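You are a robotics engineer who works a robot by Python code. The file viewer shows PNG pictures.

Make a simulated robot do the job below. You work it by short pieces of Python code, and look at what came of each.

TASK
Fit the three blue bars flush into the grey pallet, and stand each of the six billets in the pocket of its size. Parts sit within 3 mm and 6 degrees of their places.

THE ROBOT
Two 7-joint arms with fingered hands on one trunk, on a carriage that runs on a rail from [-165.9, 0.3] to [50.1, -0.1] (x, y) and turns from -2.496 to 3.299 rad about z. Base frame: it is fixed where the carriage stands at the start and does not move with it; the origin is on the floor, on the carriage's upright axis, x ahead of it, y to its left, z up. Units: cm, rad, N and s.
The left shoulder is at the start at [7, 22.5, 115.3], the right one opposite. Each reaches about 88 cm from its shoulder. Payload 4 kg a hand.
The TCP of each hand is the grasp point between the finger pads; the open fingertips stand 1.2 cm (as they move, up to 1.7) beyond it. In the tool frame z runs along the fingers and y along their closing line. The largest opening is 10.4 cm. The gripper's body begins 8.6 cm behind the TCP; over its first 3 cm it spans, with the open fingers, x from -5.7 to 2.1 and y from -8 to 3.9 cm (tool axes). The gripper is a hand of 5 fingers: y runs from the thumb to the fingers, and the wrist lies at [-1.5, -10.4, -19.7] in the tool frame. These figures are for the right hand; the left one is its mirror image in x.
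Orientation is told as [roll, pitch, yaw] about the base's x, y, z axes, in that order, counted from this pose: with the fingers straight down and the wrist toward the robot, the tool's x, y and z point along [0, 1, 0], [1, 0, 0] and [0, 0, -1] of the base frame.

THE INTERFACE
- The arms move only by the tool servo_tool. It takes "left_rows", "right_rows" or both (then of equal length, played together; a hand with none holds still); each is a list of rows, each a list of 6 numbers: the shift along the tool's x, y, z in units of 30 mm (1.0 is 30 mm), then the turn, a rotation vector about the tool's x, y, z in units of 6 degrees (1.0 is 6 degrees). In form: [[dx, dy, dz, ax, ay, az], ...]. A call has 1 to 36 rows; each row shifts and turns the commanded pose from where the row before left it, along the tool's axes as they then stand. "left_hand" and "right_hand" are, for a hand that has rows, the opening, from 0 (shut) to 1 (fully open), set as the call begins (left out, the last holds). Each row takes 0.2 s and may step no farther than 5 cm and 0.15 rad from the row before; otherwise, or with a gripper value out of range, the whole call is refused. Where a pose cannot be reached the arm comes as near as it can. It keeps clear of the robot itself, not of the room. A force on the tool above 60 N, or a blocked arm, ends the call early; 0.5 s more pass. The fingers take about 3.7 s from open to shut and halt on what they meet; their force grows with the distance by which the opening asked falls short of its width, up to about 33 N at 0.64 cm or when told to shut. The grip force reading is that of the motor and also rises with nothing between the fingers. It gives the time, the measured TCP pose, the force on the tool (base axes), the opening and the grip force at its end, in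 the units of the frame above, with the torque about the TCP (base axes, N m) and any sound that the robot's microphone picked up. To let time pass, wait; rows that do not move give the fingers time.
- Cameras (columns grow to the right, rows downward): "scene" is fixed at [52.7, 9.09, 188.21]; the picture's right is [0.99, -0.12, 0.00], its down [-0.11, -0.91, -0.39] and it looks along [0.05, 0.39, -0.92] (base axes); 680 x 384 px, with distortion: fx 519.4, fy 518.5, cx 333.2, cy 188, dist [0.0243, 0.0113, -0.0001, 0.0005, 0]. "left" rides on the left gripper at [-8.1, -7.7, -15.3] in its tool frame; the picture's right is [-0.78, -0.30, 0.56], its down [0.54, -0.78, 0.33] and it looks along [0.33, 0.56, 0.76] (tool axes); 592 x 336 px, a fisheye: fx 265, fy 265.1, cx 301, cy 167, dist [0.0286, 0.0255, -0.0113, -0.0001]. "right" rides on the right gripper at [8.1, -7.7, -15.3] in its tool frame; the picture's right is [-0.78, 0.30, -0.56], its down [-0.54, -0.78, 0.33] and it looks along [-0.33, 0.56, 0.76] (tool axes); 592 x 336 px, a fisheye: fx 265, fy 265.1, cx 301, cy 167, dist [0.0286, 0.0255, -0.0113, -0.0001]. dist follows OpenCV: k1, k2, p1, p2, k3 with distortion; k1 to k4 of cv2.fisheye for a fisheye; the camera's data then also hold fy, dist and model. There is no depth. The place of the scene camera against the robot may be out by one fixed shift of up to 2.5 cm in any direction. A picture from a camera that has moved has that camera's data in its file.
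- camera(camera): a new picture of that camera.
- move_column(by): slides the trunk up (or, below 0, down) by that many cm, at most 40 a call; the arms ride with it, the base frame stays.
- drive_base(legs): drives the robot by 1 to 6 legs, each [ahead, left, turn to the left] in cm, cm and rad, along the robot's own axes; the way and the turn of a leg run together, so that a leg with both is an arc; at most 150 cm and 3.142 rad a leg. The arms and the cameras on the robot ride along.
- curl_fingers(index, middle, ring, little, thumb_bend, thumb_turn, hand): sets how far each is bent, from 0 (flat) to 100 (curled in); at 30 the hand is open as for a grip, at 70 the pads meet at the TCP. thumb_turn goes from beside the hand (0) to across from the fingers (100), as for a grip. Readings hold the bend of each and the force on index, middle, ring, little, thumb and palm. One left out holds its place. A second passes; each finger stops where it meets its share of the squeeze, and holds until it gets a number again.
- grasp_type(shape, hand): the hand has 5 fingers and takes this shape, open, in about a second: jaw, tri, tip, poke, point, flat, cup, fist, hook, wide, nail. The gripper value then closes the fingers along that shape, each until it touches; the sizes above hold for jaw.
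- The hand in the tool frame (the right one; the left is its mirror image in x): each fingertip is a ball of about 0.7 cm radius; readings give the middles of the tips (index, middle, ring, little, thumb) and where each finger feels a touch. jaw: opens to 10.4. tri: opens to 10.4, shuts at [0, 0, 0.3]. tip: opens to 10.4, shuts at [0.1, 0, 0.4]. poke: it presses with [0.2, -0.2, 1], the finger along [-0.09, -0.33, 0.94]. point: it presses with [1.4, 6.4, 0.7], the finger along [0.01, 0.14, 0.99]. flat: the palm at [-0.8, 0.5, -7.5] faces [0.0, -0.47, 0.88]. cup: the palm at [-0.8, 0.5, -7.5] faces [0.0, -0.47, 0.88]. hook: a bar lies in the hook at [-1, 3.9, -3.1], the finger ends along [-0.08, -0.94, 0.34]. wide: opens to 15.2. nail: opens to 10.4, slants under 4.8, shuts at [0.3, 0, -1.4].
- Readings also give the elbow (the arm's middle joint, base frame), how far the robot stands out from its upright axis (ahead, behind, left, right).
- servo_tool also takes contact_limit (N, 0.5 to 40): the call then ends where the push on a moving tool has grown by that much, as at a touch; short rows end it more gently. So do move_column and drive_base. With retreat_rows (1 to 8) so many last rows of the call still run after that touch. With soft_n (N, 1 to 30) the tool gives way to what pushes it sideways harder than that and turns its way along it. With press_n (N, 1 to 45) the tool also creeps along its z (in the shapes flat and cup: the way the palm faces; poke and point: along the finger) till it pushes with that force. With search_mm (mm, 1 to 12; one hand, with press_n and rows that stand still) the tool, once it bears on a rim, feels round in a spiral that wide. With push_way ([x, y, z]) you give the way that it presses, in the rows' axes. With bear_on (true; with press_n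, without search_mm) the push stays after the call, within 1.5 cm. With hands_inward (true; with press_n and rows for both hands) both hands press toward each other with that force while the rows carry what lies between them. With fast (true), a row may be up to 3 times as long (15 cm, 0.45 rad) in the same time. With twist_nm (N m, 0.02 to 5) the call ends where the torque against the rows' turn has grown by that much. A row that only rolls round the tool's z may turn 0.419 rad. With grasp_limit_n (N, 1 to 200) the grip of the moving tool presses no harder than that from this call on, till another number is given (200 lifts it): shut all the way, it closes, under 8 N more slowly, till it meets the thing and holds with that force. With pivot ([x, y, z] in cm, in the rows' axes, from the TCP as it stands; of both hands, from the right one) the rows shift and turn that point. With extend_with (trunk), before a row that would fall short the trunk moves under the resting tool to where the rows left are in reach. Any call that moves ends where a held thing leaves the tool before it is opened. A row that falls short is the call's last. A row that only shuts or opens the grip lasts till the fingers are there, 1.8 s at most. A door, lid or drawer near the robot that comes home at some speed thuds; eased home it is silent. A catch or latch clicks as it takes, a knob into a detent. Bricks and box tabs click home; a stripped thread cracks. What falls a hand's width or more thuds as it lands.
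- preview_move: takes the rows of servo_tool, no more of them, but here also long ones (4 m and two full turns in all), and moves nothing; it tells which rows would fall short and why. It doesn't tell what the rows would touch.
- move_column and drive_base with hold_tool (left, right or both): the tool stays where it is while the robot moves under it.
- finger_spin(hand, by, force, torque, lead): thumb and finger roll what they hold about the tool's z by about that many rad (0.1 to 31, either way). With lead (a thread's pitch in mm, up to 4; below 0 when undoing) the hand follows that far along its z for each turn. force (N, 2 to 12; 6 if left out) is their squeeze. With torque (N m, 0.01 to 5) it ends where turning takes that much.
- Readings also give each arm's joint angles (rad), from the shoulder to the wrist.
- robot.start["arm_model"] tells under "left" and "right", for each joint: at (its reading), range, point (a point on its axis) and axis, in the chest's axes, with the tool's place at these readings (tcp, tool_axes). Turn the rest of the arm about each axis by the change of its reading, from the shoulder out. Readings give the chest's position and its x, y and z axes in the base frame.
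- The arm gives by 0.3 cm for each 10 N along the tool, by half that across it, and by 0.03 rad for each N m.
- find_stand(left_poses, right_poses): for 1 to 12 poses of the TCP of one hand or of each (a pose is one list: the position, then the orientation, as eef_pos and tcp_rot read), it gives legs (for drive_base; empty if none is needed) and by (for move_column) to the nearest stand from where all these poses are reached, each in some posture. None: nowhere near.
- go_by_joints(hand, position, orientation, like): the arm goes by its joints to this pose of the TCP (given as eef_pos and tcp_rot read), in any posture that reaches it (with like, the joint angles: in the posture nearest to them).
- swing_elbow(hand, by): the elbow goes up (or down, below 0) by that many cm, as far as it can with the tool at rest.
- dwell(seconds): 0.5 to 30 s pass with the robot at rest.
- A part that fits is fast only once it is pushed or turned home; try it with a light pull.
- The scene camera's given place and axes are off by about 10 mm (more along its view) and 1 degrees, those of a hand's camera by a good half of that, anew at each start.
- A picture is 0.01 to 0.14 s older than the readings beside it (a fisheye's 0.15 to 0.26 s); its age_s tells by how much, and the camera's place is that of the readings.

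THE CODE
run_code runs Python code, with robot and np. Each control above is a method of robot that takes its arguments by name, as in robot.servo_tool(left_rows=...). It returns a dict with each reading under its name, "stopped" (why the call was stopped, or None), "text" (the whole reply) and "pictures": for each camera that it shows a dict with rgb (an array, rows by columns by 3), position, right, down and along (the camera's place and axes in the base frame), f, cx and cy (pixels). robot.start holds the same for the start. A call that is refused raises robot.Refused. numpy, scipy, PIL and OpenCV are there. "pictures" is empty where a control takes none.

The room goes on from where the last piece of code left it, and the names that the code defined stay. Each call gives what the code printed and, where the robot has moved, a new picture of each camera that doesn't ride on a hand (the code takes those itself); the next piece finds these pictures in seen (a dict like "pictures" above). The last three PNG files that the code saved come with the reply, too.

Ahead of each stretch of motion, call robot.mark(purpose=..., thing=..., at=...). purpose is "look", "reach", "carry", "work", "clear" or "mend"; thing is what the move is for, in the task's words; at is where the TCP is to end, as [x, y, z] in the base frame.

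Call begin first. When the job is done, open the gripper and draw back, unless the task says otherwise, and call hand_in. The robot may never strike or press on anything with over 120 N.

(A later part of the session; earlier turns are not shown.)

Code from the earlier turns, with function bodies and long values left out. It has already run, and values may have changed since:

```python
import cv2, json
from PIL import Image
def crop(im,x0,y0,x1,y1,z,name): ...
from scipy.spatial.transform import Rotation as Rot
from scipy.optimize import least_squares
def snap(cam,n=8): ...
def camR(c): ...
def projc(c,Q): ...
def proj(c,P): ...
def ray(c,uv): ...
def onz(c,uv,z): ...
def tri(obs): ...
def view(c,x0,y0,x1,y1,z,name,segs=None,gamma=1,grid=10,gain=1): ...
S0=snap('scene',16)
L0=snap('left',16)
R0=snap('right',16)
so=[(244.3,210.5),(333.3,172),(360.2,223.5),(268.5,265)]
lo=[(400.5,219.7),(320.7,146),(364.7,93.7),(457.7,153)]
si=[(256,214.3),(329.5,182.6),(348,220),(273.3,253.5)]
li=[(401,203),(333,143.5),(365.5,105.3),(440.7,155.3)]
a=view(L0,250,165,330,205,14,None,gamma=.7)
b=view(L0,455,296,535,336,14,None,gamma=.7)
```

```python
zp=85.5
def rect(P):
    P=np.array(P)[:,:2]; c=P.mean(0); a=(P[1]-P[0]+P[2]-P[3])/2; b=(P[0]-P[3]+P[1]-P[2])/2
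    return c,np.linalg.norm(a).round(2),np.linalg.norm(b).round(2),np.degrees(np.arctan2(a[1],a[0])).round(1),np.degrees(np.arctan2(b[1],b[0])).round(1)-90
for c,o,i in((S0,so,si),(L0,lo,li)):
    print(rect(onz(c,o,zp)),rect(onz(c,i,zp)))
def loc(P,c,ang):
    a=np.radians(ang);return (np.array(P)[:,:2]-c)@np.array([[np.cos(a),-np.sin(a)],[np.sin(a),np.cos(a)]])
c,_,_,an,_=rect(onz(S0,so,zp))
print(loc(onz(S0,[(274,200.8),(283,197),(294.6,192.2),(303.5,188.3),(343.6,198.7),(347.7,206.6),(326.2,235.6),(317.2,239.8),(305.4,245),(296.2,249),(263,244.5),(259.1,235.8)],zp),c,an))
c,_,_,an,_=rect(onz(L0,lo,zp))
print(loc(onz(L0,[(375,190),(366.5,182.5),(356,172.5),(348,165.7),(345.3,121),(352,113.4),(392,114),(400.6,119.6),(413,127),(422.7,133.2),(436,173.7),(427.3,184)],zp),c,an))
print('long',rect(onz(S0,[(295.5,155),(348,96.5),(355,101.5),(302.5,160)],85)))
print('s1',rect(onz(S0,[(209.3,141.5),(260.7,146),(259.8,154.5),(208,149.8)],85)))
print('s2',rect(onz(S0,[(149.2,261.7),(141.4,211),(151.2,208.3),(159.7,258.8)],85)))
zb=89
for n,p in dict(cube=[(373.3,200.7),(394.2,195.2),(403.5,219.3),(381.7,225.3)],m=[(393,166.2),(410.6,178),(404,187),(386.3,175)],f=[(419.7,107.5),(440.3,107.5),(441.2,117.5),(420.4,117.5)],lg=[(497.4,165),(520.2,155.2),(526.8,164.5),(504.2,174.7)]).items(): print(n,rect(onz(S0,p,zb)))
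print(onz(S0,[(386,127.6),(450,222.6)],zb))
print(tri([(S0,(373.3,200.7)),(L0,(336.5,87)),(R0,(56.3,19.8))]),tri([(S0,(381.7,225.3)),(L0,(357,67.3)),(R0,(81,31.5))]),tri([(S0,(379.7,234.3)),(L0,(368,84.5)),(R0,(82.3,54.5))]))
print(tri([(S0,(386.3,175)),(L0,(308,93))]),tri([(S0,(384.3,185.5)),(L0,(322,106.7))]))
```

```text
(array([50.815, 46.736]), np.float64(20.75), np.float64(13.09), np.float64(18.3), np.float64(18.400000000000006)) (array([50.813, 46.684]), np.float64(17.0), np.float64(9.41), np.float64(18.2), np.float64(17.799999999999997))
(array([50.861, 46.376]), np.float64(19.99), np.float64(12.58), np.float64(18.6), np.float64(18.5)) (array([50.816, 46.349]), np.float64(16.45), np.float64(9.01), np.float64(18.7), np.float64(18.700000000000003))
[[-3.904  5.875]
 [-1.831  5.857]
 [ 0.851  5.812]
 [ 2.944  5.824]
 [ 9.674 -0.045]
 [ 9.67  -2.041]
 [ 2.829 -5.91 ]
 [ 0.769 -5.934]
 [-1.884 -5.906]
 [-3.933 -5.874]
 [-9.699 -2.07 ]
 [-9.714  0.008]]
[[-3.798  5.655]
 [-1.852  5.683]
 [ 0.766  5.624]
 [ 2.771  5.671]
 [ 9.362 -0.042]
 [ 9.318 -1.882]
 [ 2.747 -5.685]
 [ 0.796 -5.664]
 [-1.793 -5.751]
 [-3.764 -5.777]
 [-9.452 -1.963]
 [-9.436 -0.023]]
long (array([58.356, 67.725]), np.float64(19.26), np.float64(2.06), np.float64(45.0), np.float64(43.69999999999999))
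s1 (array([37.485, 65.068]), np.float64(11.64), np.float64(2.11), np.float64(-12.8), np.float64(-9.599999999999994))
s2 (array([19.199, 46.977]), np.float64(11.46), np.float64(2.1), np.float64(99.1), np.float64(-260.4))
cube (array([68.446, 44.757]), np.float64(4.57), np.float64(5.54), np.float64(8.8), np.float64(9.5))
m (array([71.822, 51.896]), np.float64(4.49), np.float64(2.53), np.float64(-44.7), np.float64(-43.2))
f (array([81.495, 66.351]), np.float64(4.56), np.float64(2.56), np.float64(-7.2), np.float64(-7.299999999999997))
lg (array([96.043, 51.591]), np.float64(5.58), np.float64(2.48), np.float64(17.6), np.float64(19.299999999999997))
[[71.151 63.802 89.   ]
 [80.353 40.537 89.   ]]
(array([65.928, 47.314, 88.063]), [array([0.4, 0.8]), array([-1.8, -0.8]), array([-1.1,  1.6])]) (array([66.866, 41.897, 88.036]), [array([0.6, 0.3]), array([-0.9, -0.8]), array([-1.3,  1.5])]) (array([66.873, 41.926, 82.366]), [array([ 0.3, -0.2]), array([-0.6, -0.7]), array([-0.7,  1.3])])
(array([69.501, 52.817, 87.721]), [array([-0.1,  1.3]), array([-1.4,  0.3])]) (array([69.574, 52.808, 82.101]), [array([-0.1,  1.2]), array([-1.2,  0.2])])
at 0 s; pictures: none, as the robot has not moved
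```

```python
from scipy.ndimage import map_coordinates, gaussian_filter1d
from scipy.spatial import cKDTree
DN=dict(zt=82.4,Hp=3.0,Hi=2.0,Lo=10.05,Wo=6.32,Li=8.25,Wi=4.53,nd=1.15,nw=.98,u1=-2.82,u2=1.78,v1=-.98,hn=.8,
 bw=.95,bh=2.0,th=.8,Ll=9.33,Ls=5.62,Bl=8.15,Bs=4.43,lw=1.0,lh=1.0,a=2.2,b=1.22,c=2.7,h=5.7,ra=2.2,rb=1.2)
DK=list(DN); DI={k:i for i,k in enumerate(DK)}; D=np.array([DN[k] for k in DK]); D0=D.copy(); nD=len(DK)
class E_: pass
e=E_()
for k in DK: setattr(e,k,np.eye(nD)[DI[k]])
Z=np.zeros(nD)
def loop(pts): return [(pts[i],pts[(i+1)%len(pts)]) for i in range(len(pts))]
def P3(x,y,z): return np.array([x,y,z])
def prism(prof,w):
    A=[P3(x,-w,z) for x,z in prof];B=[P3(x,w,z) for x,z in prof]
    return loop(A)+loop(B)+list(zip(A,B))
def bx(x0,x1,y0,y1,z0,z1): return (P3(x0,y0,z0),P3(x1,y1,z1))
G={}
def mkpal():
    ed=prism([(-e.Lo,Z),(e.Lo,Z),(e.Lo,e.Hp),(-e.Lo,e.Hp)],e.Wo)
    T=e.Hp;F=e.Hp-e.Hi;N=e.Hp-e.hn
    top=[];notch=[]
    def nt(p): top.extend(p);notch.append(p)
    top.append((-e.Li,e.Wi))
    for u in(e.u1,e.u2): nt([(u-e.nw,e.Wi),(u-e.nw,e.Wi+e.nd),(u+e.nw,e.Wi+e.nd),(u+e.nw,e.Wi)])
    top.append((e.Li,e.Wi)); nt([(e.Li,e.v1+e.nw),(e.Li+e.nd,e.v1+e.nw),(e.Li+e.nd,e.v1-e.nw),(e.Li,e.v1-e.nw)])
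    top.append((e.Li,-e.Wi))
    for u in(e.u2,e.u1): nt([(u+e.nw,-e.Wi),(u+e.nw,-e.Wi-e.nd),(u-e.nw,-e.Wi-e.nd),(u-e.nw,-e.Wi)])
    top.append((-e.Li,-e.Wi)); nt([(-e.Li,e.v1-e.nw),(-e.Li-e.nd,e.v1-e.nw),(-e.Li-e.nd,e.v1+e.nw),(-e.Li,e.v1+e.nw)])
    ed+=loop([P3(x,y,T) for x,y in top])
    for p in notch:
        ed+=loop([P3(x,y,N) for x,y in p]); ed+=[(P3(x,y,N),P3(x,y,T)) for x,y in p]
    cs=[(-e.Li,e.Wi),(e.Li,e.Wi),(e.Li,-e.Wi),(-e.Li,-e.Wi)]
    ed+=loop([P3(x,y,F) for x,y in cs])+[(P3(x,y,F),P3(x,y,T)) for x,y in cs]
    B=[bx(-e.Lo,e.Lo,-e.Wo,e.Wo,Z,F)]
    for s in(1,-1):
        B+=[bx(-e.Lo,e.Lo,s*e.Wi,s*e.Wo,Z,N),bx(s*e.Li,s*e.Lo,-e.Wo,e.Wo,Z,N),bx(-e.Lo,e.Lo,s*(e.Wi+e.nd),s*e.Wo,Z,T),bx(s*(e.Li+e.nd),s*e.Lo,-e.Wo,e.Wo,Z,T)]
        for x0,x1 in((-e.Lo,e.u1-e.nw),(e.u1+e.nw,e.u2-e.nw),(e.u2+e.nw,e.Lo)): B.append(bx(x0,x1,s*e.Wi,s*e.Wo,Z,T))
        for y0,y1 in((-e.Wo,e.v1-e.nw),(e.v1+e.nw,e.Wo)): B.append(bx(s*e.Li,s*e.Lo,y0,y1,Z,T))
    return dict(ed=np.array(ed),bx=np.array(B))
G['pal']=mkpal()
t_=e.bh-e.th
G['L']=dict(ed=np.array(prism([(-e.Bl,Z),(e.Bl,Z),(e.Bl,t_),(e.Ll,t_),(e.Ll,e.bh),(e.u2+e.lw,e.bh),(e.u2+e.lw,e.lh),(e.u2-e.lw,e.lh),(e.u2-e.lw,e.bh),(e.u1+e.lw,e.bh),(e.u1+e.lw,e.lh),(e.u1-e.lw,e.lh),(e.u1-e.lw,e.bh),(-e.Ll,e.bh),(-e.Ll,t_),(-e.Bl,t_)],e.bw)),
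  bx=np.array([bx(-e.Bl,e.Bl,-e.bw,e.bw,Z,e.lh),bx(-e.Bl,e.u1-e.lw,-e.bw,e.bw,Z,e.bh),bx(e.u1+e.lw,e.u2-e.lw,-e.bw,e.bw,Z,e.bh),bx(e.u2+e.lw,e.Bl,-e.bw,e.bw,Z,e.bh),bx(-e.Ll,e.u1-e.lw,-e.bw,e.bw,t_,e.bh),bx(e.u2+e.lw,e.Ll,-e.bw,e.bw,t_,e.bh)]))
G['s1']=G['s2']=dict(ed=np.array(prism([(-e.Bs,Z),(e.v1-e.lw,Z),(e.v1-e.lw,e.lh),(e.v1+e.lw,e.lh),(e.v1+e.lw,Z),(e.Bs,Z),(e.Bs,t_),(e.Ls,t_),(e.Ls,e.bh),(-e.Ls,e.bh),(-e.Ls,t_),(-e.Bs,t_)],e.bw)),
  bx=np.array([bx(-e.Bs,e.v1-e.lw,-e.bw,e.bw,Z,e.bh),bx(e.v1+e.lw,e.Bs,-e.bw,e.bw,Z,e.bh),bx(-e.Bs,e.Bs,-e.bw,e.bw,e.lh,e.bh),bx(-e.Ls,e.Ls,-e.bw,e.bw,t_,e.bh)]))
def mkbox(x,y): return dict(ed=np.array(prism([(-x,Z),(x,Z),(x,e.h),(-x,e.h)],y)),bx=np.array([bx(-x,x,-y,y,Z,e.h)]))
G['cube']=mkbox(e.c,e.a);G['m']=G['f']=mkbox(e.a,e.b);G['lg']=mkbox(e.c,e.b)
def mkcyl(r):
    an=np.linspace(0,2*np.pi,33)[:-1]
    return dict(ed=np.array(loop([P3(r*np.cos(a),r*np.sin(a),e.h) for a in an])+loop([P3(r*np.cos(a),r*np.sin(a),Z) for a in an])),r=r)
G['C']=mkcyl(e.ra);G['c']=mkcyl(e.rb)
def Rz(deg): return Rot.from_euler('z',deg,degrees=True).as_matrix()
def rv(v): return Rot.from_rotvec(v).as_matrix()
RT0=np.array([[0,1,0],[1,0,0],[0,0,-1.]])
INST={}
def inst(name,kind,p,R,free=(0,1,5),zoff=None,parent=None):
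    INST[name]=dict(kind=kind,p=np.array(p,float),R=np.array(R,float),free=tuple(free),zoff=(e.zt if zoff is None else zoff),parent=parent)
def sc_(x,y): return [50.85+(x-50.815)*.968,46.4+(y-46.736)*.968,0]
inst('pal','pal',[50.85,46.38,0],Rz(18.6));inst('L','L',sc_(58.356,67.725),Rz(45.3));inst('s1','s1',sc_(37.485,65.068),Rz(-12.5));inst('s2','s2',sc_(19.2,46.977),Rz(99.4))
inst('cube','cube',sc_(68.446,44.757),Rz(99.5));inst('m','m',sc_(71.82,51.9),Rz(-44));inst('f','f',sc_(81.5,66.35),Rz(-7));inst('lg','lg',sc_(96.04,51.59),Rz(18.3))
inst('C','C',sc_(71.15,63.8),Rz(0),(0,1));inst('c','c',sc_(80.35,40.54),Rz(0),(0,1))
CUR={k:k for k in INST}
CAM={k:np.zeros(6) for k in('scene','left','right')}
MOUNT={}
for h,c in(('left',L0),('right',R0)):
    Rt=Rot.from_euler('xyz',robot.start[h+'_tcp_rot']).as_matrix()@RT0
    MOUNT[h]=(Rt.T@(c['position']-robot.start[h+'_eef_pos']),Rt.T@camR(c).T)
VIEWS={}
def addview(name,c,mask=None,insts=None):
    VIEWS[name]=dict(c=c,d=np.zeros(6),mask=mask,insts=list(CUR.values()) if insts is None else insts,obs={});return VIEWS[name]
def nomcam(v):
    c=v['c'];R=camR(c).T
    return c['position']+R@v['d'][:3],R@rv(v['d'][3:])
def cam(v):
    if isinstance(v,str): v=VIEWS[v]
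    c=dict(v['c']);p,R=nomcam(v);m=CAM[c['name']]
    p=p+R@m[:3];R=R@rv(m[3:]);c['position']=p;c['right'],c['down'],c['along']=R.T;return c
def toolof(v):
    p,R=nomcam(v);mp,mR=MOUNT[v['c']['name']];Rt=R@mR.T;return p-Rt@mp,Rt
def wpose(n,v=None):
    I=INST[n]
    if I['parent'] is None: return I['p']+[0,0,I['zoff']@D],I['R']
    p,R=toolof(v) if v['c']['name']==I['parent'] else v['tools'][I['parent']]
    return p+R@I['p'],R@I['R']
def occluded(P,o,v):
    occ=np.zeros(len(P),bool)
    for n in v['insts']:
        p,R=wpose(n,v);g=G[INST[n]['kind']];Q=(P-p)@R;d=(o-p)@R-Q;d=np.where(np.abs(d)<1e-9,1e-9,d)
        if 'bx' in g:
            for b in g['bx']@D:
                lo=b.min(0)+.004;hi=b.max(0)-.004
                t1=(lo-Q)/d;t2=(hi-Q)/d
                occ|=np.maximum(np.minimum(t1,t2).max(1),0)<np.minimum(np.maximum(t1,t2).min(1),1)
        else:
            r=g['r']@D-.02;A=(d[:,:2]**2).sum(1);B=(d[:,:2]*Q[:,:2]).sum(1);C=(Q[:,:2]**2).sum(1)-r*r;q=B*B-A*C;s=np.sqrt(np.maximum(q,0))
            z1=(.004-Q[:,2])/d[:,2];z2=(D[DI['h']]-.004-Q[:,2])/d[:,2]
            occ|=(q>0)&(np.maximum(np.maximum((-B-s)/A,np.minimum(z1,z2)),0)<np.minimum((-B+s)/A,np.maximum(z1,z2)))
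    return occ
def samples(v,n,step=1.5,margin=1.5):
    c=cam(v);p,R=wpose(n,v);g=G[INST[n]['kind']];ed=g['ed']
    if 'r' in g:
        o=(c['position']-p)@R;a0=np.arctan2(o[1],o[0]);da=np.arccos(min(1,g['r']@D/np.hypot(o[0],o[1])))
        ed=np.concatenate([ed,np.array([(P3(g['r']*np.cos(a),g['r']*np.sin(a),Z),P3(g['r']*np.cos(a),g['r']*np.sin(a),e.h)) for a in(a0-da,a0+da)])])
    W=(ed@D)@R.T+p;ln=np.linalg.norm(proj(c,W[:,0])-proj(c,W[:,1]),axis=1)
    ii=[];tt=[]
    for i,l in enumerate(ln):
        if 'r' in g and i<64: k=max(1,int(l/step));t=(np.arange(k)+.5)/k
        elif l<2*margin+.2 or l>2000: continue
        else: k=max(1,int((l-2*margin)/step));t=(margin+(np.arange(k)+.5)/k*(l-2*margin))/l
        ii+=[i]*len(t);tt+=list(t)
    if not ii: return None
    ii=np.array(ii);tt=np.array(tt)
    A=ed[ii,0]*(1-tt)[:,None,None]+ed[ii,1]*tt[:,None,None]
    P=(A@D)@R.T+p;uv=proj(c,P);dr=W[ii,1]-W[ii,0];tg=proj(c,P+dr*1e-3)-uv;tg/=np.linalg.norm(tg,axis=1)[:,None]
    H,Wd=c['rgb'].shape[:2]
    ok=(uv[:,0]>3)&(uv[:,0]<Wd-4)&(uv[:,1]>3)&(uv[:,1]<H-4)&((P-c['position'])@c['along']>1)
    if c['model']=='fisheye': ok&=np.hypot(uv[:,0]-c['cx'],uv[:,1]-c['cy'])<305
    ok&=~occluded(P,c['position'],v)
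    if v['mask'] is not None:
        q=np.clip(uv.round().astype(int),0,[Wd-1,H-1]);ok&=~v['mask'][q[:,1],q[:,0]]
    if not ok.any(): return None
    return dict(A=A[ok],uv=uv[ok],tg=tg[ok],ei=ii[ok])
def measure(v,w=3,only=None,thr=5,sep=2.6):
    if isinstance(v,str): v=VIEWS[v]
    S={n:samples(v,n) for n in v['insts']};S={n:s for n,s in S.items() if s is not None}
    if not S: return
    U=np.concatenate([s['uv'] for s in S.values()]);T=np.concatenate([s['tg'] for s in S.values()]);tree=cKDTree(U)
    im=v['c']['rgb'];ss=np.arange(-w-1,w+1.01,.25)
    for n in list(v['obs']):
        if only is None or n in only: del v['obs'][n]
    for n,s in S.items():
        if (only is not None and n not in only) or n in v.get('skip',()): continue
        uv=s['uv'];tg=s['tg'];nr=np.c_[-tg[:,1],tg[:,0]]
        dd,jj=tree.query(uv,k=10,distance_upper_bound=sep+.3);val=np.isfinite(dd);jj=np.where(val,jj,0)
        off=np.abs(((U[jj]-uv[:,None])*nr[:,None]).sum(2));par=np.abs((T[jj]*tg[:,None]).sum(2))
        amb=(val&(off>.7)&(par>.8)).any(1)
        pr=0
        for k in(-.7,0,.7):
            X=uv[:,None]+nr[:,None]*ss[None,:,None]+k*tg[:,None]
            pr=pr+np.stack([map_coordinates(im[...,ch],[X[...,1],X[...,0]],order=1,mode='nearest') for ch in range(3)],-1)/3
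        g=np.linalg.norm(gaussian_filter1d(pr,2,axis=1,order=1,mode='nearest'),axis=2)*4/np.sqrt(3)
        mx=np.zeros_like(g,bool);mx[:,1:-1]=(g[:,1:-1]>=g[:,:-2])&(g[:,1:-1]>g[:,2:]);mx&=np.abs(ss)<=w
        scr=np.where(mx,g*np.exp(-.5*(ss/(.7*w))**2),0);j=np.clip(scr.argmax(1),1,len(ss)-2);i=np.arange(len(j))
        gm=g[i,j];den=g[i,j-1]-2*gm+g[i,j+1];o=ss[j]+.25*.5*(g[i,j-1]-g[i,j+1])/np.where(den<0,den,-1)
        ok=(scr.max(1)>0)&(gm>thr)&~amb
        if ok.sum()>3: v['obs'][n]=dict(A=s['A'][ok],q=(uv+nr*o[:,None])[ok],n=nr[ok],w=np.clip(gm[ok]/20,.2,1),ei=s['ei'][ok])
def blockJ(v,n,c):
    o=v['obs'][n];I=INST[n];p,R=wpose(n,v);P=(o['A']@D)@R.T+p;Rc=camR(c).T;Q=(P-c['position'])@Rc
    u=projc(c,Q);r=((u-o['q'])*o['n']).sum(1)
    gc=np.stack([((projc(c,Q+d*1e-4)-u)*o['n']).sum(1)/1e-4 for d in np.eye(3)],1);g=gc@Rc.T
    Jd=np.einsum('ni,nij->nj',g@R,o['A']);Jc=np.c_[-gc,-np.cross(Q,gc)]
    if I['parent'] is None: Jd=Jd+g[:,2:3]*I['zoff'];Jo=np.c_[g,np.cross(P-p,g)]
    else: Rt=R@I['R'].T;Jo=np.c_[g@Rt,np.cross(P-p,g)@Rt]
    return r,Jd,Jc,Jo
SV=np.array([.05]*3+[.0015]*3)
def solve(vs=None,insts=None,dims=True,cams=True,it=4,k=.35,sig=.8,verbose=False,vfree=True):
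    global D,COV,IDX
    vs=list(VIEWS) if vs is None else vs
    idx={};N=0
    def add(key,n):
        nonlocal N; idx[key]=np.arange(N,N+n);N+=n
    if dims: add('D',nD)
    if cams:
        for c in CAM: add(('c',c),6)
    for vn in vs:
        if VIEWS[vn]['c']['name']!='scene' and vfree: add(('v',vn),6)
        for n in VIEWS[vn]['obs']:
            if ('i',n) not in idx and (insts is None or n in insts): add(('i',n),len(INST[n]['free']))
    for _ in range(it):
        H=np.zeros((N,N));b=np.zeros(N);st={}
        def prior(ix,x,s): H[ix,ix]+=1/s**2;b[ix]+=x/s**2
        for key,ix in idx.items():
            if key=='D': prior(ix,D-D0,np.r_[3,np.ones(nD-1)*.4])
            elif key[0]=='c': prior(ix,CAM[key[1]],np.array([1.5,1.5,2.5,.015,.015,.015]) if key[1]=='scene' else np.array([.4,.4,.6,.008,.008,.008]))
            elif key[0]=='v': prior(ix,VIEWS[key[1]]['d'],SV*VIEWS[key[1]].get('loose',1))
            else: prior(ix,0,np.array([3,3,3,.3,.3,.3])[list(INST[key[1]]['free'])])
        for vn in vs:
            v=VIEWS[vn];c=cam(v)
            for n in v['obs']:
                r,Jd,Jc,Jo=blockJ(v,n,c);Js=[];ix=[]
                if dims: Js.append(Jd);ix.append(idx['D'])
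                if cams: Js.append(Jc);ix.append(idx['c',c['name']])
                if ('v',vn) in idx and INST[n]['parent']!=c['name']: Js.append(Jc);ix.append(idx['v',vn])
                if ('i',n) in idx: Js.append(Jo[:,list(INST[n]['free'])]);ix.append(idx['i',n])
                st.setdefault(vn,{})[n]=(len(r),round(float(np.median(np.abs(r))),2))
                if not Js: continue
                J=np.hstack(Js);ix=np.concatenate(ix);w=v['obs'][n]['w']**2/(1+(r/k)**2)/sig**2
                H[np.ix_(ix,ix)]+=J.T@(J*w[:,None]);b[ix]+=J.T@(w*r)
        x=-np.linalg.solve(H,b)
        for key,ix in idx.items():
            if key=='D': D=D+x[ix]
            elif key[0]=='c': CAM[key[1]]+=x[ix]
            elif key[0]=='v': VIEWS[key[1]]['d']+=x[ix]
            else:
                I=INST[key[1]];d=np.zeros(6);d[list(I['free'])]=x[ix];I['p']=I['p']+d[:3];I['R']=rv(d[3:])@I['R']
    COV=np.linalg.inv(H);IDX=idx
    if verbose:
        for vn in st: print(vn,st[vn])
    return st
def yawof(R): return np.degrees(np.arctan2(R[1,0],R[0,0]))
def sd(key): return np.sqrt(np.diag(COV)[IDX[key]]) if key in IDX else None
def report(insts=None):
    s=sd('D')
    if s is not None: print(' '.join(f'{k}={D[i]:.3f}({s[i]:.3f})' for i,k in enumerate(DK)))
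    for c in CAM: print(c,CAM[c][:3],np.degrees(CAM[c][3:]),sd(('c',c)))
    for n in (insts or CUR.values()): print(n,INST[n]['p'],round(yawof(INST[n]['R']),2),sd(('i',n)))
def show(vn,box=None,z=2,name='a.png',gamma=.85,pts=True):
    v=VIEWS[vn];c=cam(v);H,W=c['rgb'].shape[:2];x0,y0,x1,y1=box or (0,0,W,H)
    a=view(c,x0,y0,x1,y1,z,None,gamma=gamma,grid=50 if z<4 else 20)
    if v['mask'] is not None and pts:
        m=cv2.resize(v['mask'][y0:y1,x0:x1].astype(np.uint8),None,fx=z,fy=z,interpolation=cv2.INTER_NEAREST)
        cv2.drawContours(a,cv2.findContours(m,cv2.RETR_LIST,cv2.CHAIN_APPROX_SIMPLE)[0],-1,(0,255,0),1)
    for n in v['insts'] if pts else []:
        s=samples(v,n,step=max(.8,4/z),margin=0)
        if s is None: continue
        for q in ((s['uv']-[x0,y0]+.5)*z-.5): cv2.circle(a,(int(q[0]*16),int(q[1]*16)),10,(255,0,0),-1,cv2.LINE_AA,4)
    if name: Image.fromarray(a).save(name)
    return a
def polymask(shape,polys):
    m=np.zeros(shape[:2],np.uint8)
    for p in polys: cv2.fillPoly(m,[np.array(p,np.int32)],1)
    return m>0
addview('S0',S0,polymask((384,680),[[(0,40),(255,80),(252,152),(243,155),(225,147),(215,137),(0,200)]]))
addview('L0',L0,polymask((336,592),[[(0,200),(200,118),(240,120),(270,132),(298,146),(298,162),(282,178),(267,175),(262,186),(225,196),(275,220),(300,256),(317,269),(330,272),(345,295),(345,315),(200,336),(0,336)]]))
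addview('R0',R0,None)
# init scene camera by points
def f(x):
    CAM['scene']=x;c=cam('S0');p,R=wpose('pal');d=dict(zip(DK,D))
    P=np.array([[-d['Lo'],d['Wo'],3],[d['Lo'],d['Wo'],3],[d['Lo'],-d['Wo'],3],[-d['Lo'],-d['Wo'],3]])@R.T+p
    return np.r_[(proj(c,P)-so).ravel()/.2,x/np.array([1.5,1.5,2.5,.01,.01,.01])]
CAM['scene']=least_squares(f,np.zeros(6)).x
for w in(4,3,2):
    measure('S0',w);solve(['S0'],dims=False,cams=False,k=w/3)
for w in(6,5,4,3,2,1.5,1.5):
    for v in VIEWS: measure(v,w if v!='S0' else min(w,2))
    st=solve(k=w/4,dims=w<5)
print(st);report()
show('S0',(120,80,540,280),3,'a.png');show('L0',(220,10,540,336),3.5,'b.png');show('R0',(0,0,160,190),4,'c.png')
```

```text
{'S0': {'pal': (393, 0.05), 'L': (51, 0.04), 's1': (37, 0.08), 's2': (39, 0.08), 'cube': (71, 0.08), 'm': (44, 0.08), 'f': (49, 0.19), 'lg': (61, 0.04), 'C': (40, 0.1), 'c': (47, 0.11)}, 'L0': {'pal': (511, 0.07), 'L': (59, 0.14), 's1': (51, 0.1), 's2': (22, 0.04), 'cube': (68, 0.18), 'm': (74, 0.12), 'f': (52, 0.14), 'lg': (29, 0.1), 'C': (30, 0.19), 'c': (58, 0.17)}, 'R0': {'pal': (279, 0.11), 'cube': (103, 0.2), 'm': (10, 0.1), 'c': (24, 0.22)}}
zt=82.534(0.605) Hp=2.777(0.054) Hi=1.944(0.066) Lo=10.241(0.113) Wo=6.421(0.071) Li=8.427(0.094) Wi=4.627(0.052) nd=1.204(0.027) nw=1.034(0.026) u1=-2.803(0.048) u2=1.815(0.044) v1=-1.007(0.047) hn=0.996(0.084) bw=1.009(0.021) bh=1.888(0.077) th=0.794(0.391) Ll=9.494(0.166) Ls=5.653(0.078) Bl=8.178(0.389) Bs=4.430(0.400) lw=1.012(0.062) lh=1.040(0.132) a=2.248(0.030) b=1.229(0.022) c=2.732(0.036) h=5.725(0.073) ra=2.252(0.039) rb=1.218(0.027)
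scene [0.432 0.322 1.285] [-0.178 -0.083 -0.424] [0.61  0.452 0.805 0.003 0.005 0.005]
left [ 0.202  0.003 -0.577] [ 0.425 -0.223  0.052] [0.313 0.329 0.389 0.004 0.003 0.004]
right [-0.167 -0.259  0.098] [-0.465  0.203 -0.239] [0.338 0.313 0.411 0.005 0.005 0.005]
pal [51.145 46.033  0.   ] 18.53 [0.365 0.335 0.005]
L [58.381 67.072  0.   ] 45.32 [0.442 0.5   0.007]
s1 [37.796 64.28   0.   ] -12.61 [0.367 0.458 0.01 ]
s2 [19.79  46.202  0.   ] 99.35 [0.39  0.351 0.01 ]
cube [68.628 44.438  0.   ] 99.8 [0.477 0.355 0.012]
m [71.983 51.502  0.   ] -43.72 [0.512 0.398 0.023]
f [81.397 65.966  0.   ] -5.15 [0.613 0.525 0.023]
lg [96.012 51.436  0.   ] 18.38 [0.738 0.468 0.017]
C [71.144 63.33   0.   ] 0.0 [0.519 0.483]
c [80.519 40.327  0.   ] 0.0 [0.581 0.372]
at 0 s; pictures: a.png, b.png, c.png
```

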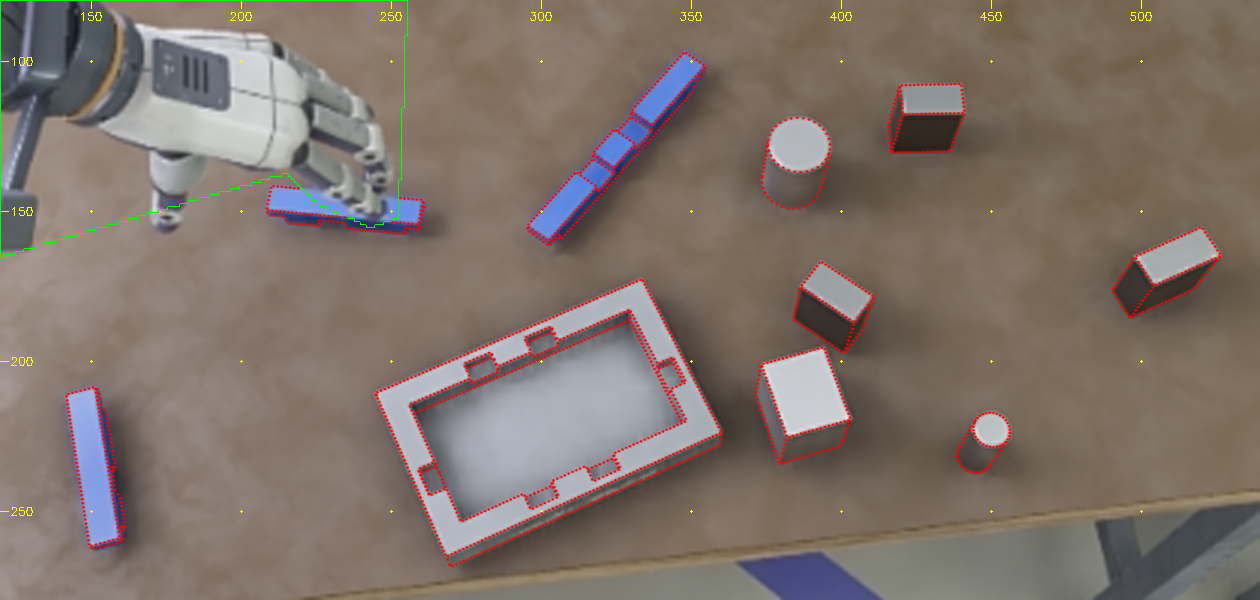

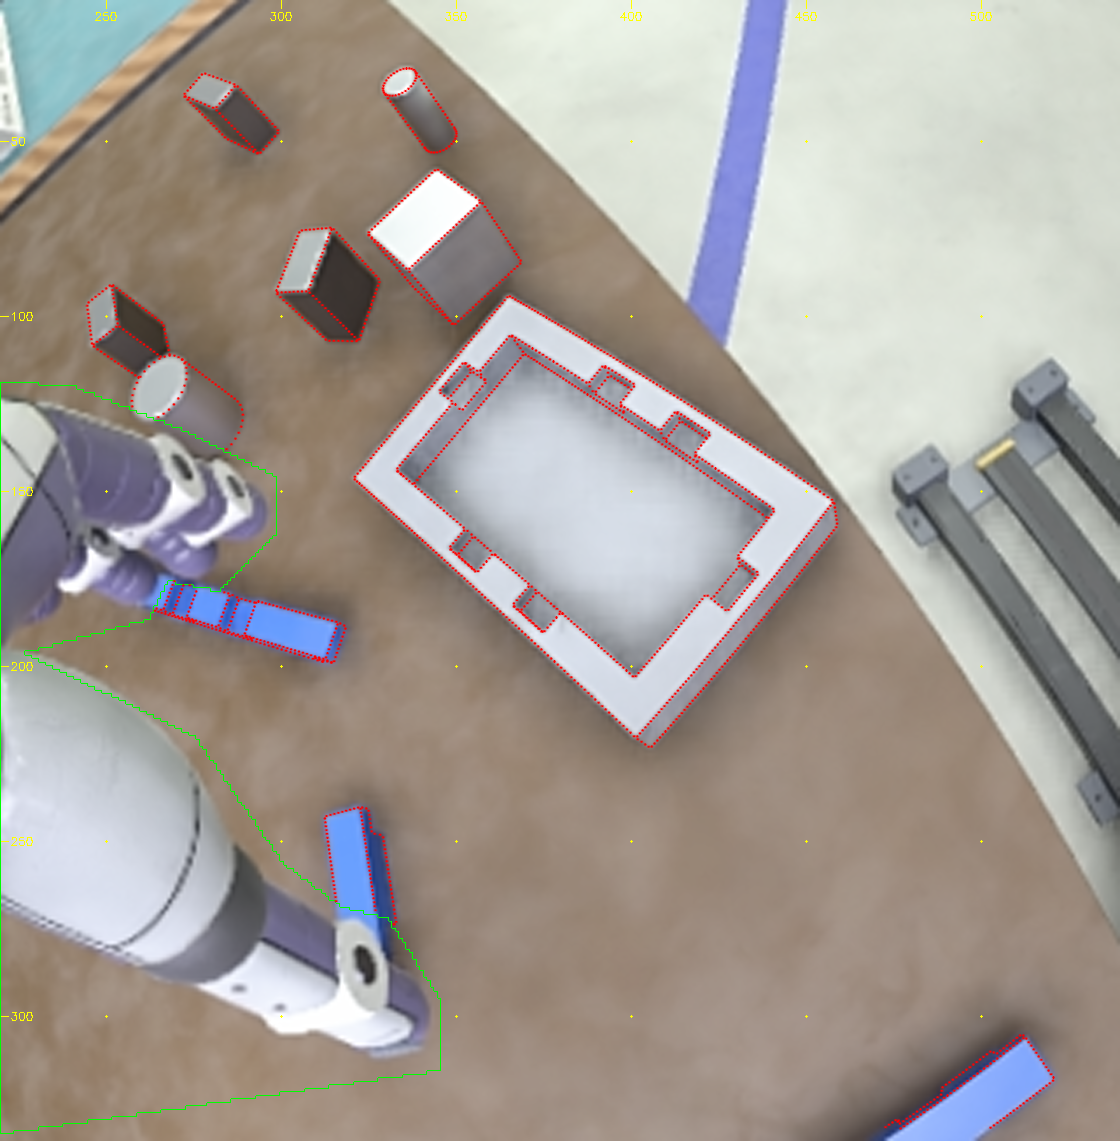

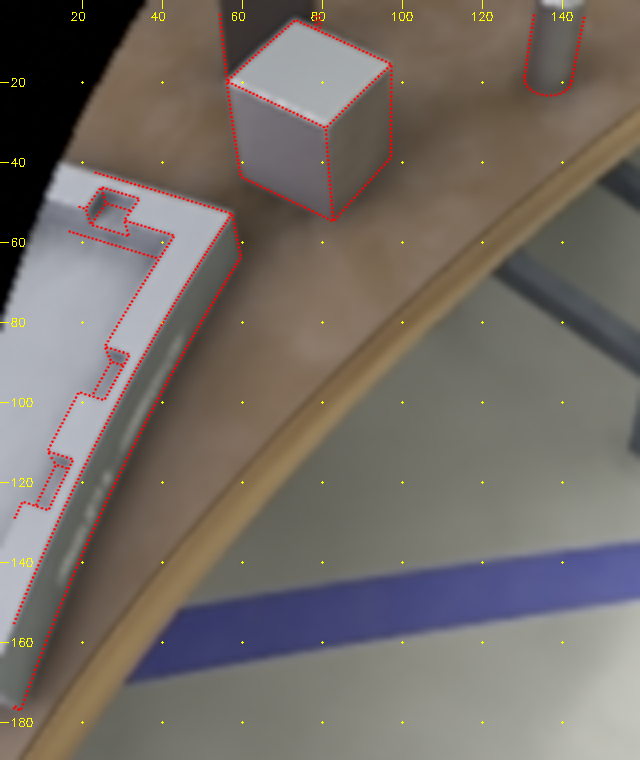

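```python
AM=robot.start['arm_model']
def fk(h,q):
    m=AM[h];R=np.eye(3);t=np.zeros(3);pts=[];axs=[]
    for i in range(7):
        p=np.array(m['point'][i]);a=np.array(m['axis'][i]);a=a/np.linalg.norm(a)
        pts.append(R@p+t);axs.append(R@a);Ri=rv(a*(q[i]-m['at'][i]));t=t+R@(p-Ri@p);R=R@Ri
    return R@np.array(m['tcp'])+t,R@np.array(m['tool_axes']).T,np.array(pts),np.array(axs)
def TR(yaw): return Rz(yaw)@RT0
def ik(h,p,R,base=(50,0,115.3,90),q0=None,wm=.05):
    m=AM[h];rg=np.array(m['range']);Rb=Rz(base[3]);pl=Rb.T@(np.array(p)-base[:3]);Rl=Rb.T@R;mid=rg.mean(1);hw=(rg[:,1]-rg[:,0])/2
    def f(q):
        a,B,_,_=fk(h,q);return np.r_[(a-pl),30*Rot.from_matrix(B@Rl.T).as_rotvec(),wm*((q-mid)/hw)**4]
    s=least_squares(f,m['at'] if q0 is None else q0,bounds=(rg[:,0],rg[:,1]),max_nfev=80)
    return s.x,np.linalg.norm(s.fun[:6]),np.min(hw-np.abs(s.x-mid)),Rb@fk(h,s.x)[2][3]+base[:3]
PO=[('right',(58.4,67.1,84),135),('right',(51.4,45.1,85),108.5),('right',(40,63.8,84),77.4),('right',(52,48.5,85),198.5),('right',(96,51.4,87),108.4),('right',(96,51.4,87),198.4),('right',(81.4,66,87),85),('right',(72,51.5,87),226),('right',(68.6,44.4,87),190),('right',(68.6,44.4,87),100),('right',(46.4,41,87),108.5),('left',(19.4,48.4,84),9.35),('left',(47.8,47.3,85),18.5)]
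for base in[(50,0,115.3,90),(45,0,115.3,80)]:
    print(base)
    for h,p,y in PO:
        q,er,mg,el=ik(h,p,TR(y),base);print(h,p,y,q.round(2),round(er,2),round(mg,2),el.round(0))
def wrap(a): return (a+np.pi)%(2*np.pi)-np.pi
print(robot.find_stand(left_poses=[[*p,0,0,float(wrap(np.radians(y)))] for h,p,y in PO if h=='left'],right_poses=[[*p,0,0,float(wrap(np.radians(y)))] for h,p,y in PO if h=='right'])['text'])
view(R0,0,0,592,336,2,'a.png',grid=50)
```

```text
(50, 0, 115.3, 90)
right (58.4, 67.1, 84) 135 [ 1.2   0.5  -1.3   1.28  1.27 -0.92 -0.06] 0.0 0.9 [ 87.  36. 105.]
right (51.4, 45.1, 85) 108.5 [ 1.29  0.53 -1.65  2.16  0.61 -1.38  1.4 ] 0.0 0.35 [ 88.  36. 107.]
right (40, 63.8, 84) 77.4 [ 1.34 -0.07 -1.59  1.11  0.72 -1.39  1.51] 0.0 0.33 [ 68.  40. 108.]
right (52, 48.5, 85) 198.5 [ 1.28  0.54 -1.48  1.61  1.84 -1.11 -0.97] 0.0 0.9 [ 88.  36. 107.]
right (96, 51.4, 87) 108.4 [ 0.77  1.49 -0.97  1.74  1.55 -0.74 -0.12] 0.0 0.78 [106.  11. 113.]
right (96, 51.4, 87) 198.4 [ 1.36  1.07 -1.5   1.01  2.14 -1.67 -1.97] 0.0 0.33 [101.  25. 112.]
right (81.4, 66, 87) 85 [ 1.2   0.92 -1.28  1.54  0.9  -1.07  0.8 ] 0.0 0.94 [ 98.  28. 108.]
right (72, 51.5, 87) 226 [ 1.45  0.76 -1.64  1.35  2.15 -1.56 -1.83] 0.0 0.45 [ 94.  33. 112.]
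right (68.6, 44.4, 87) 190 [ 1.23  1.05 -1.41  1.89  1.92 -1.13 -1.06] 0.0 0.63 [101.  25. 109.]
right (68.6, 44.4, 87) 100 [ 1.12  1.09 -1.4   2.37  0.67 -1.27  1.18] 0.0 0.15 [102.  23. 108.]
right (46.4, 41, 87) 108.5 [ 1.48  0.33 -1.79  2.2   0.7  -1.45  1.66] 0.0 0.32 [ 82.  40. 112.]
left (19.4, 48.4, 84) 9.35 [ 0.69  1.13 -0.78  1.7   1.79 -1.24 -1.08] 0.0 0.77 [ -3.  18. 104.]
left (47.8, 47.3, 85) 18.5 [-1.15  2.57  0.76  2.03  1.58 -0.24  0.11] 4.0 0.0 [ 10.  34. 126.]
(45, 0, 115.3, 80)
right (58.4, 67.1, 84) 135 [ 1.24  0.3  -1.32  1.06  1.4  -0.92 -0.3 ] 0.0 0.7 [ 82.  33. 105.]
right (51.4, 45.1, 85) 108.5 [ 1.23  0.49 -1.57  2.1   0.64 -1.3   1.18] 0.0 0.42 [ 88.  29. 105.]
right (40, 63.8, 84) 77.4 [ 1.31 -0.18 -1.56  1.04  0.69 -1.33  1.38] 0.0 0.22 [ 66.  36. 107.]
right (52, 48.5, 85) 198.5 [ 1.33  0.4  -1.54  1.46  1.94 -1.17 -1.15] 0.0 0.8 [ 85.  32. 108.]
right (96, 51.4, 87) 108.4 [ 1.1   1.21 -1.2   1.48  1.61 -0.86 -0.32] 0.0 1.03 [101.  10. 110.]
right (96, 51.4, 87) 198.4 [ 1.42  0.64 -1.56  0.43  2.08 -1.85 -2.24] 0.0 0.16 [ 92.  28. 111.]
right (81.4, 66, 87) 85 [ 1.22  0.68 -1.24  1.3   0.95 -1.04  0.57] 0.0 0.97 [ 93.  25. 106.]
right (72, 51.5, 87) 226 [ 1.47  0.52 -1.66  1.09  2.15 -1.67 -2.  ] 0.0 0.34 [ 89.  30. 112.]
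right (68.6, 44.4, 87) 190 [ 1.21  0.85 -1.33  1.7   1.93 -1.29 -1.19] 0.0 0.72 [ 96.  21. 107.]
right (68.6, 44.4, 87) 100 [ 1.13  0.99 -1.37  2.23  0.76 -1.18  0.97] 0.0 0.28 [ 99.  17. 107.]
right (46.4, 41, 87) 108.5 [ 1.41  0.33 -1.72  2.17  0.69 -1.38  1.45] 0.0 0.35 [ 83.  33. 110.]
left (19.4, 48.4, 84) 9.35 [ 0.21  1.27 -0.34  1.89  1.76 -1.13 -0.95] 0.0 0.63 [ -7.  20. 105.]
left (47.8, 47.3, 85) 18.5 [-1.15  2.57  0.72  2.05  1.11 -0.27  0.7 ] 1.51 0.0 [ 12.  41. 126.]
legs: [[50.13, -0.1, 0.0], [0.0, 0.0, 1.571]]
by: -10.0
at 0 s; pictures: scene, a.png
```

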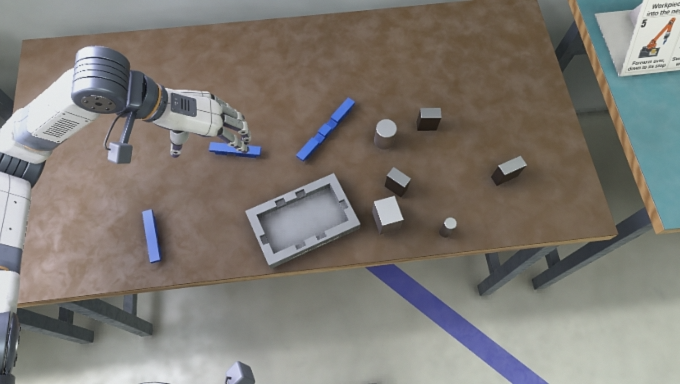

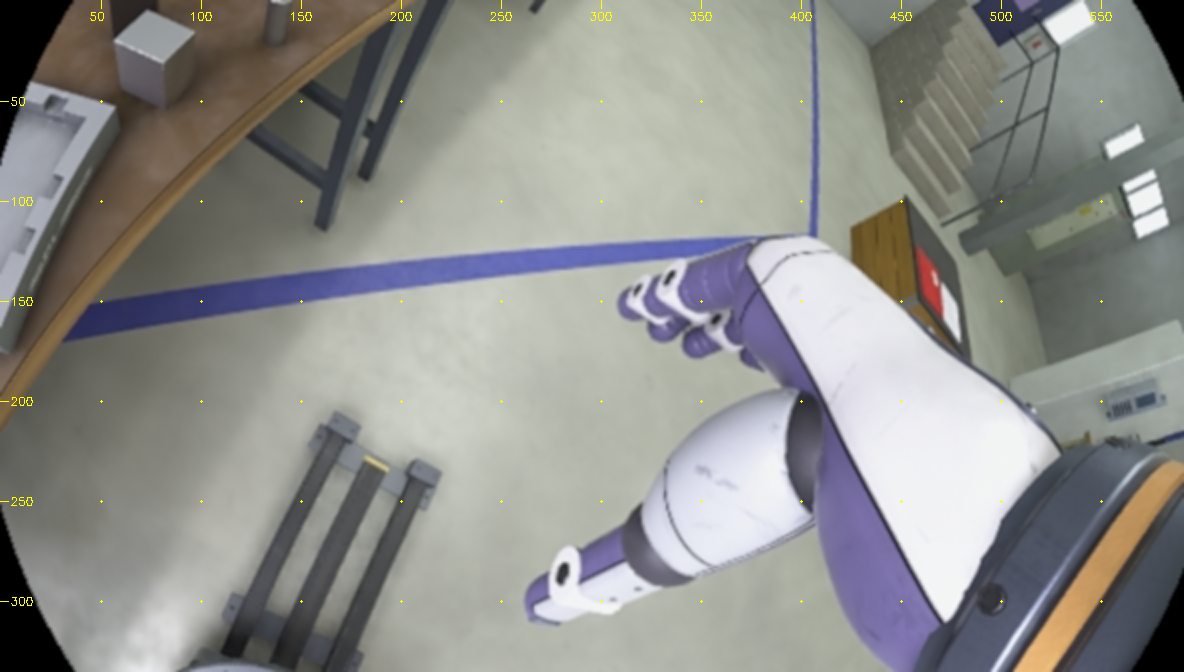

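```python
robot.mark(purpose='reach',thing='long blue bar',at=[43.8,51.8,107.9])
o=robot.drive_base(legs=[[49,-0.1,0]])
print(o['text'])
L1=snap('left');R1=snap('right');S1=snap('scene');o1=o
if not o['stopped']:
    o=robot.drive_base(legs=[[0,0,1.571]])
    print(o['text'])
    L2=snap('left');R2=snap('right');S2=snap('scene');o2=o
    Image.fromarray(np.vstack([np.hstack([view(c,0,0,592,336,1,None,grid=50) for c in cs]) for cs in((L1,R1),(L2,R2))])).save('a.png')
```

```text
time_s: 3.5
left_eef_pos: [86.13, 52.35, 107.46]
left_tcp_rot: [0.0, 0.001, -0.002]
left_contact_force: [0.1, 0.2, -0.8]
left_ft_torque: [-0.02, 0.02, 0.0]
left_opening: 10.37
left_grasp_force: 0.1
left_shape: jaw
left_bend: [30.0, 30.0, 30.0, 30.0, 30.0, 97.0]
left_finger forces: [0.1, 0.0, 0.0, 0.0, 0.1, 0.0]
left_fingertips: [[-0.62, 5.76, 0.28], [1.13, 5.93, 0.37], [2.82, 6.0, -0.01], [4.38, 5.72, -1.82], [0.1, -5.96, 0.17]]
left_joint angles: [-0.513, 1.211, 1.206, 2.002, 1.452, -1.649, 0.093]
left_elbow: [51.42, 54.83, 106.17]
right_eef_pos: [100.57, 4.88, 107.9]
right_tcp_rot: [0.001, 0.0, -0.004]
right_contact_force: [-0.5, -0.1, -0.7]
right_ft_torque: [-0.01, -0.03, -0.01]
right_opening: 10.4
right_grasp_force: 0.1
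right_shape: jaw
right_bend: [30.0, 30.0, 30.0, 30.0, 30.0, 97.0]
right_finger forces: [0.0, 0.0, 0.1, 0.0, 0.1, 0.1]
right_fingertips: [[0.53, 5.77, 0.27], [-1.04, 5.88, 0.4], [-2.8, 5.96, -0.02], [-4.28, 5.78, -1.94], [-0.02, -5.8, 0.18]]
right_joint angles: [1.831, 0.227, -1.482, 1.772, 1.203, -1.642, 1.517]
right_elbow: [88.41, -28.35, 124.12]
trunk travel left (down, up): [-64.8, 29.2]
robot x, y, heading: [49.02, 0.45, 0.001]
stands out: [59.4, 236.7, 61.0, 33.7]
chest position: [48.78, -0.12, 115.43]
chest axes: [[1.0, -0.0016, 0.0004], [0.0016, 1.0, 0.0], [-0.0004, 0.0, 1.0]]
time_s: 7.6
left_eef_pos: [-3.58, 37.22, 107.41]
left_tcp_rot: [0.0, -0.003, 1.564]
left_contact_force: [-0.1, -0.4, -0.5]
left_ft_torque: [-0.02, -0.03, 0.01]
left_opening: 10.37
left_grasp_force: 0.1
left_shape: jaw
left_bend: [30.0, 30.0, 30.0, 30.0, 30.0, 97.0]
left_finger forces: [0.0, 0.0, 0.0, 0.1, 0.0, 0.0]
left_fingertips: [[-0.62, 5.76, 0.28], [1.13, 5.93, 0.37], [2.82, 6.0, -0.01], [4.38, 5.72, -1.82], [0.1, -5.96, 0.17]]
left_joint angles: [-0.513, 1.21, 1.206, 2.002, 1.452, -1.649, 0.093]
left_elbow: [-6.14, 2.71, 105.93]
right_eef_pos: [43.99, 51.77, 107.88]
right_tcp_rot: [0.0, 0.0, 1.562]
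right_contact_force: [-0.5, 0.4, -0.4]
right_ft_torque: [0.0, -0.03, 0.0]
right_opening: 10.4
right_grasp_force: 0.1
right_shape: jaw
right_bend: [30.0, 30.0, 30.0, 30.0, 30.0, 97.0]
right_finger forces: [0.0, 0.1, 0.0, 0.1, 0.0, 0.0]
right_fingertips: [[0.53, 5.77, 0.27], [-1.04, 5.88, 0.4], [-2.8, 5.96, -0.02], [-4.28, 5.78, -1.94], [-0.02, -5.8, 0.18]]
right_joint angles: [1.833, 0.227, -1.482, 1.772, 1.203, -1.642, 1.517]
right_elbow: [77.35, 39.46, 124.18]
trunk travel left (down, up): [-64.8, 29.2]
robot x, y, heading: [48.6, -0.24, 1.567]
stands out: [59.4, 22.8, 236.7, 33.6]
chest position: [48.79, -0.13, 115.42]
chest axes: [[0.0065, 1.0, 0.0001], [-1.0, 0.0065, -0.0003], [-0.0003, -0.0001, 1.0]]
at 8 s; pictures: scene, a.png
```

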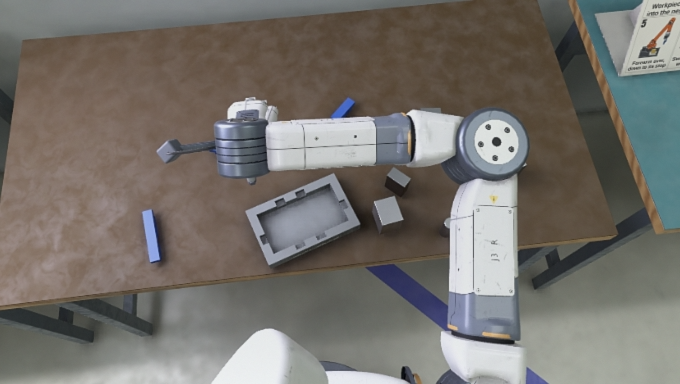

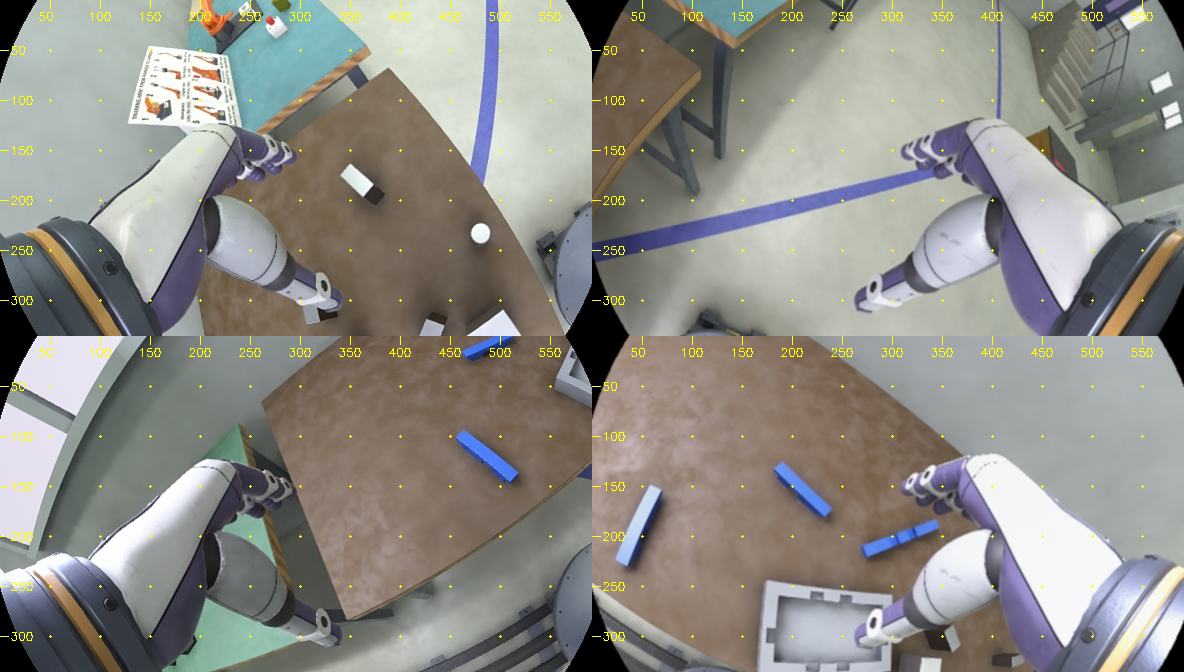

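```python
mL=VIEWS['L0']['mask']
mR=polymask((336,592),[[(592,200),(410,114),(375,115),(335,128),(305,146),(305,160),(322,174),(350,184),(380,190),(360,200),(330,222),(312,252),(285,271),(275,273),(259,295),(260,316),(400,336),(592,336)]])
addview('L1',L1,mL);addview('L2',L2,mL);addview('R2',R2,mR)
def refit(vs,ws=(5,3,2,1.5,1.5)):
    for w in ws:
        for v in vs: measure(v,w)
        st=solve(k=max(w/4,.3),it=3)
    for v in vs: print(v,st.get(v))
addview('S1',S1,None)['skip']=('pal','L','cube','m','f','lg','C','c')
del VIEWS['S1']
refit(['L1','L2','R2']);refit(list(VIEWS),(1.5,1.5));report()
show('R2',(0,100,440,336),3,'a.png');show('L2',(440,0,592,160),6,'b.png')
def rectify(c,o,ax,ay,w,h,s=40):
    X,Y=np.meshgrid(np.arange(int(w*s))/s,np.arange(int(h*s))/s)
    P=o+X.reshape(-1,1)*ax+Y.reshape(-1,1)*ay;uv=proj(c,P).astype(np.float32)
    return np.clip(cv2.remap(c['rgb'].astype(np.float32),uv[:,0].reshape(X.shape),uv[:,1].reshape(X.shape),cv2.INTER_CUBIC),0,255).astype(np.uint8)
p,R=wpose('pal')
Image.fromarray(np.vstack([rectify(cam(v),p+R@[-10,-6.42,3],R[:,0],-R[:,2],20,3.2) for v in('S0','R0')])).save('c.png')
```

```text
L1 {'cube': (66, 0.09), 'm': (49, 0.13), 'f': (17, 0.19), 'lg': (104, 0.1), 'c': (31, 0.08)}
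L2 {'pal': (72, 0.08), 's1': (76, 0.1), 's2': (126, 0.09)}
R2 {'pal': (291, 0.15), 'L': (115, 0.08), 's1': (125, 0.08), 's2': (153, 0.09), 'cube': (10, 0.27)}
S0 {'pal': (428, 0.05), 'L': (68, 0.06), 's1': (52, 0.11), 's2': (50, 0.1), 'cube': (71, 0.06), 'm': (45, 0.12), 'f': (49, 0.23), 'lg': (61, 0.07), 'C': (42, 0.09), 'c': (47, 0.11)}
L0 {'pal': (510, 0.07), 'L': (68, 0.13), 's1': (58, 0.13), 's2': (38, 0.29), 'cube': (69, 0.21), 'm': (74, 0.14), 'f': (50, 0.11), 'lg': (31, 0.13), 'C': (30, 0.18), 'c': (58, 0.22)}
R0 {'pal': (279, 0.13), 'cube': (103, 0.31), 'm': (10, 0.44), 'c': (26, 0.67)}
L1 {'cube': (66, 0.08), 'm': (49, 0.13), 'f': (17, 0.19), 'lg': (104, 0.1), 'c': (31, 0.08)}
L2 {'pal': (72, 0.08), 's1': (75, 0.1), 's2': (126, 0.09)}
R2 {'pal': (291, 0.14), 'L': (115, 0.09), 's1': (130, 0.1), 's2': (153, 0.08), 'cube': (10, 0.27)}
zt=82.373(0.358) Hp=2.823(0.033) Hi=1.944(0.061) Lo=10.280(0.024) Wo=6.441(0.016) Li=8.461(0.023) Wi=4.645(0.014) nd=1.199(0.018) nw=1.034(0.022) u1=-2.834(0.034) u2=1.813(0.032) v1=-1.022(0.039) hn=0.987(0.084) bw=1.017(0.007) bh=1.854(0.035) th=0.018(0.055) Ll=9.535(0.050) Ls=5.697(0.021) Bl=8.117(0.371) Bs=4.569(0.107) lw=1.012(0.047) lh=0.971(0.081) a=2.241(0.015) b=1.222(0.011) c=2.742(0.018) h=5.758(0.038) ra=2.263(0.030) rb=1.204(0.016)
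scene [0.267 0.539 0.876] [-0.121  0.071 -0.534] [0.304 0.305 0.341 0.002 0.003 0.002]
left [ 0.348 -0.09  -0.635] [ 0.417 -0.345 -0.042] [0.202 0.143 0.272 0.002 0.002 0.002]
right [0.098 0.088 0.122] [-0.593  0.207  0.131] [0.209 0.152 0.278 0.002 0.002 0.002]
pal [51.24  45.914  0.   ] 18.62 [0.09  0.087 0.002]
L [58.512 67.128  0.   ] 45.47 [0.129 0.132 0.003]
s1 [37.783 64.243  0.   ] -12.54 [0.11  0.115 0.004]
s2 [19.773 46.002  0.   ] 99.64 [0.084 0.084 0.003]
cube [68.801 44.346  0.   ] 99.83 [0.107 0.103 0.009]
m [72.157 51.462  0.   ] -44.14 [0.12  0.115 0.016]
f [81.721 66.023  0.   ] -4.74 [0.151 0.147 0.02 ]
lg [96.36  51.425  0.   ] 18.83 [0.162 0.148 0.008]
C [71.321 63.344  0.   ] 0.0 [0.139 0.136]
c [80.785 40.245  0.   ] 0.0 [0.121 0.115]
at 8 s; pictures: a.png, b.png, c.png
```

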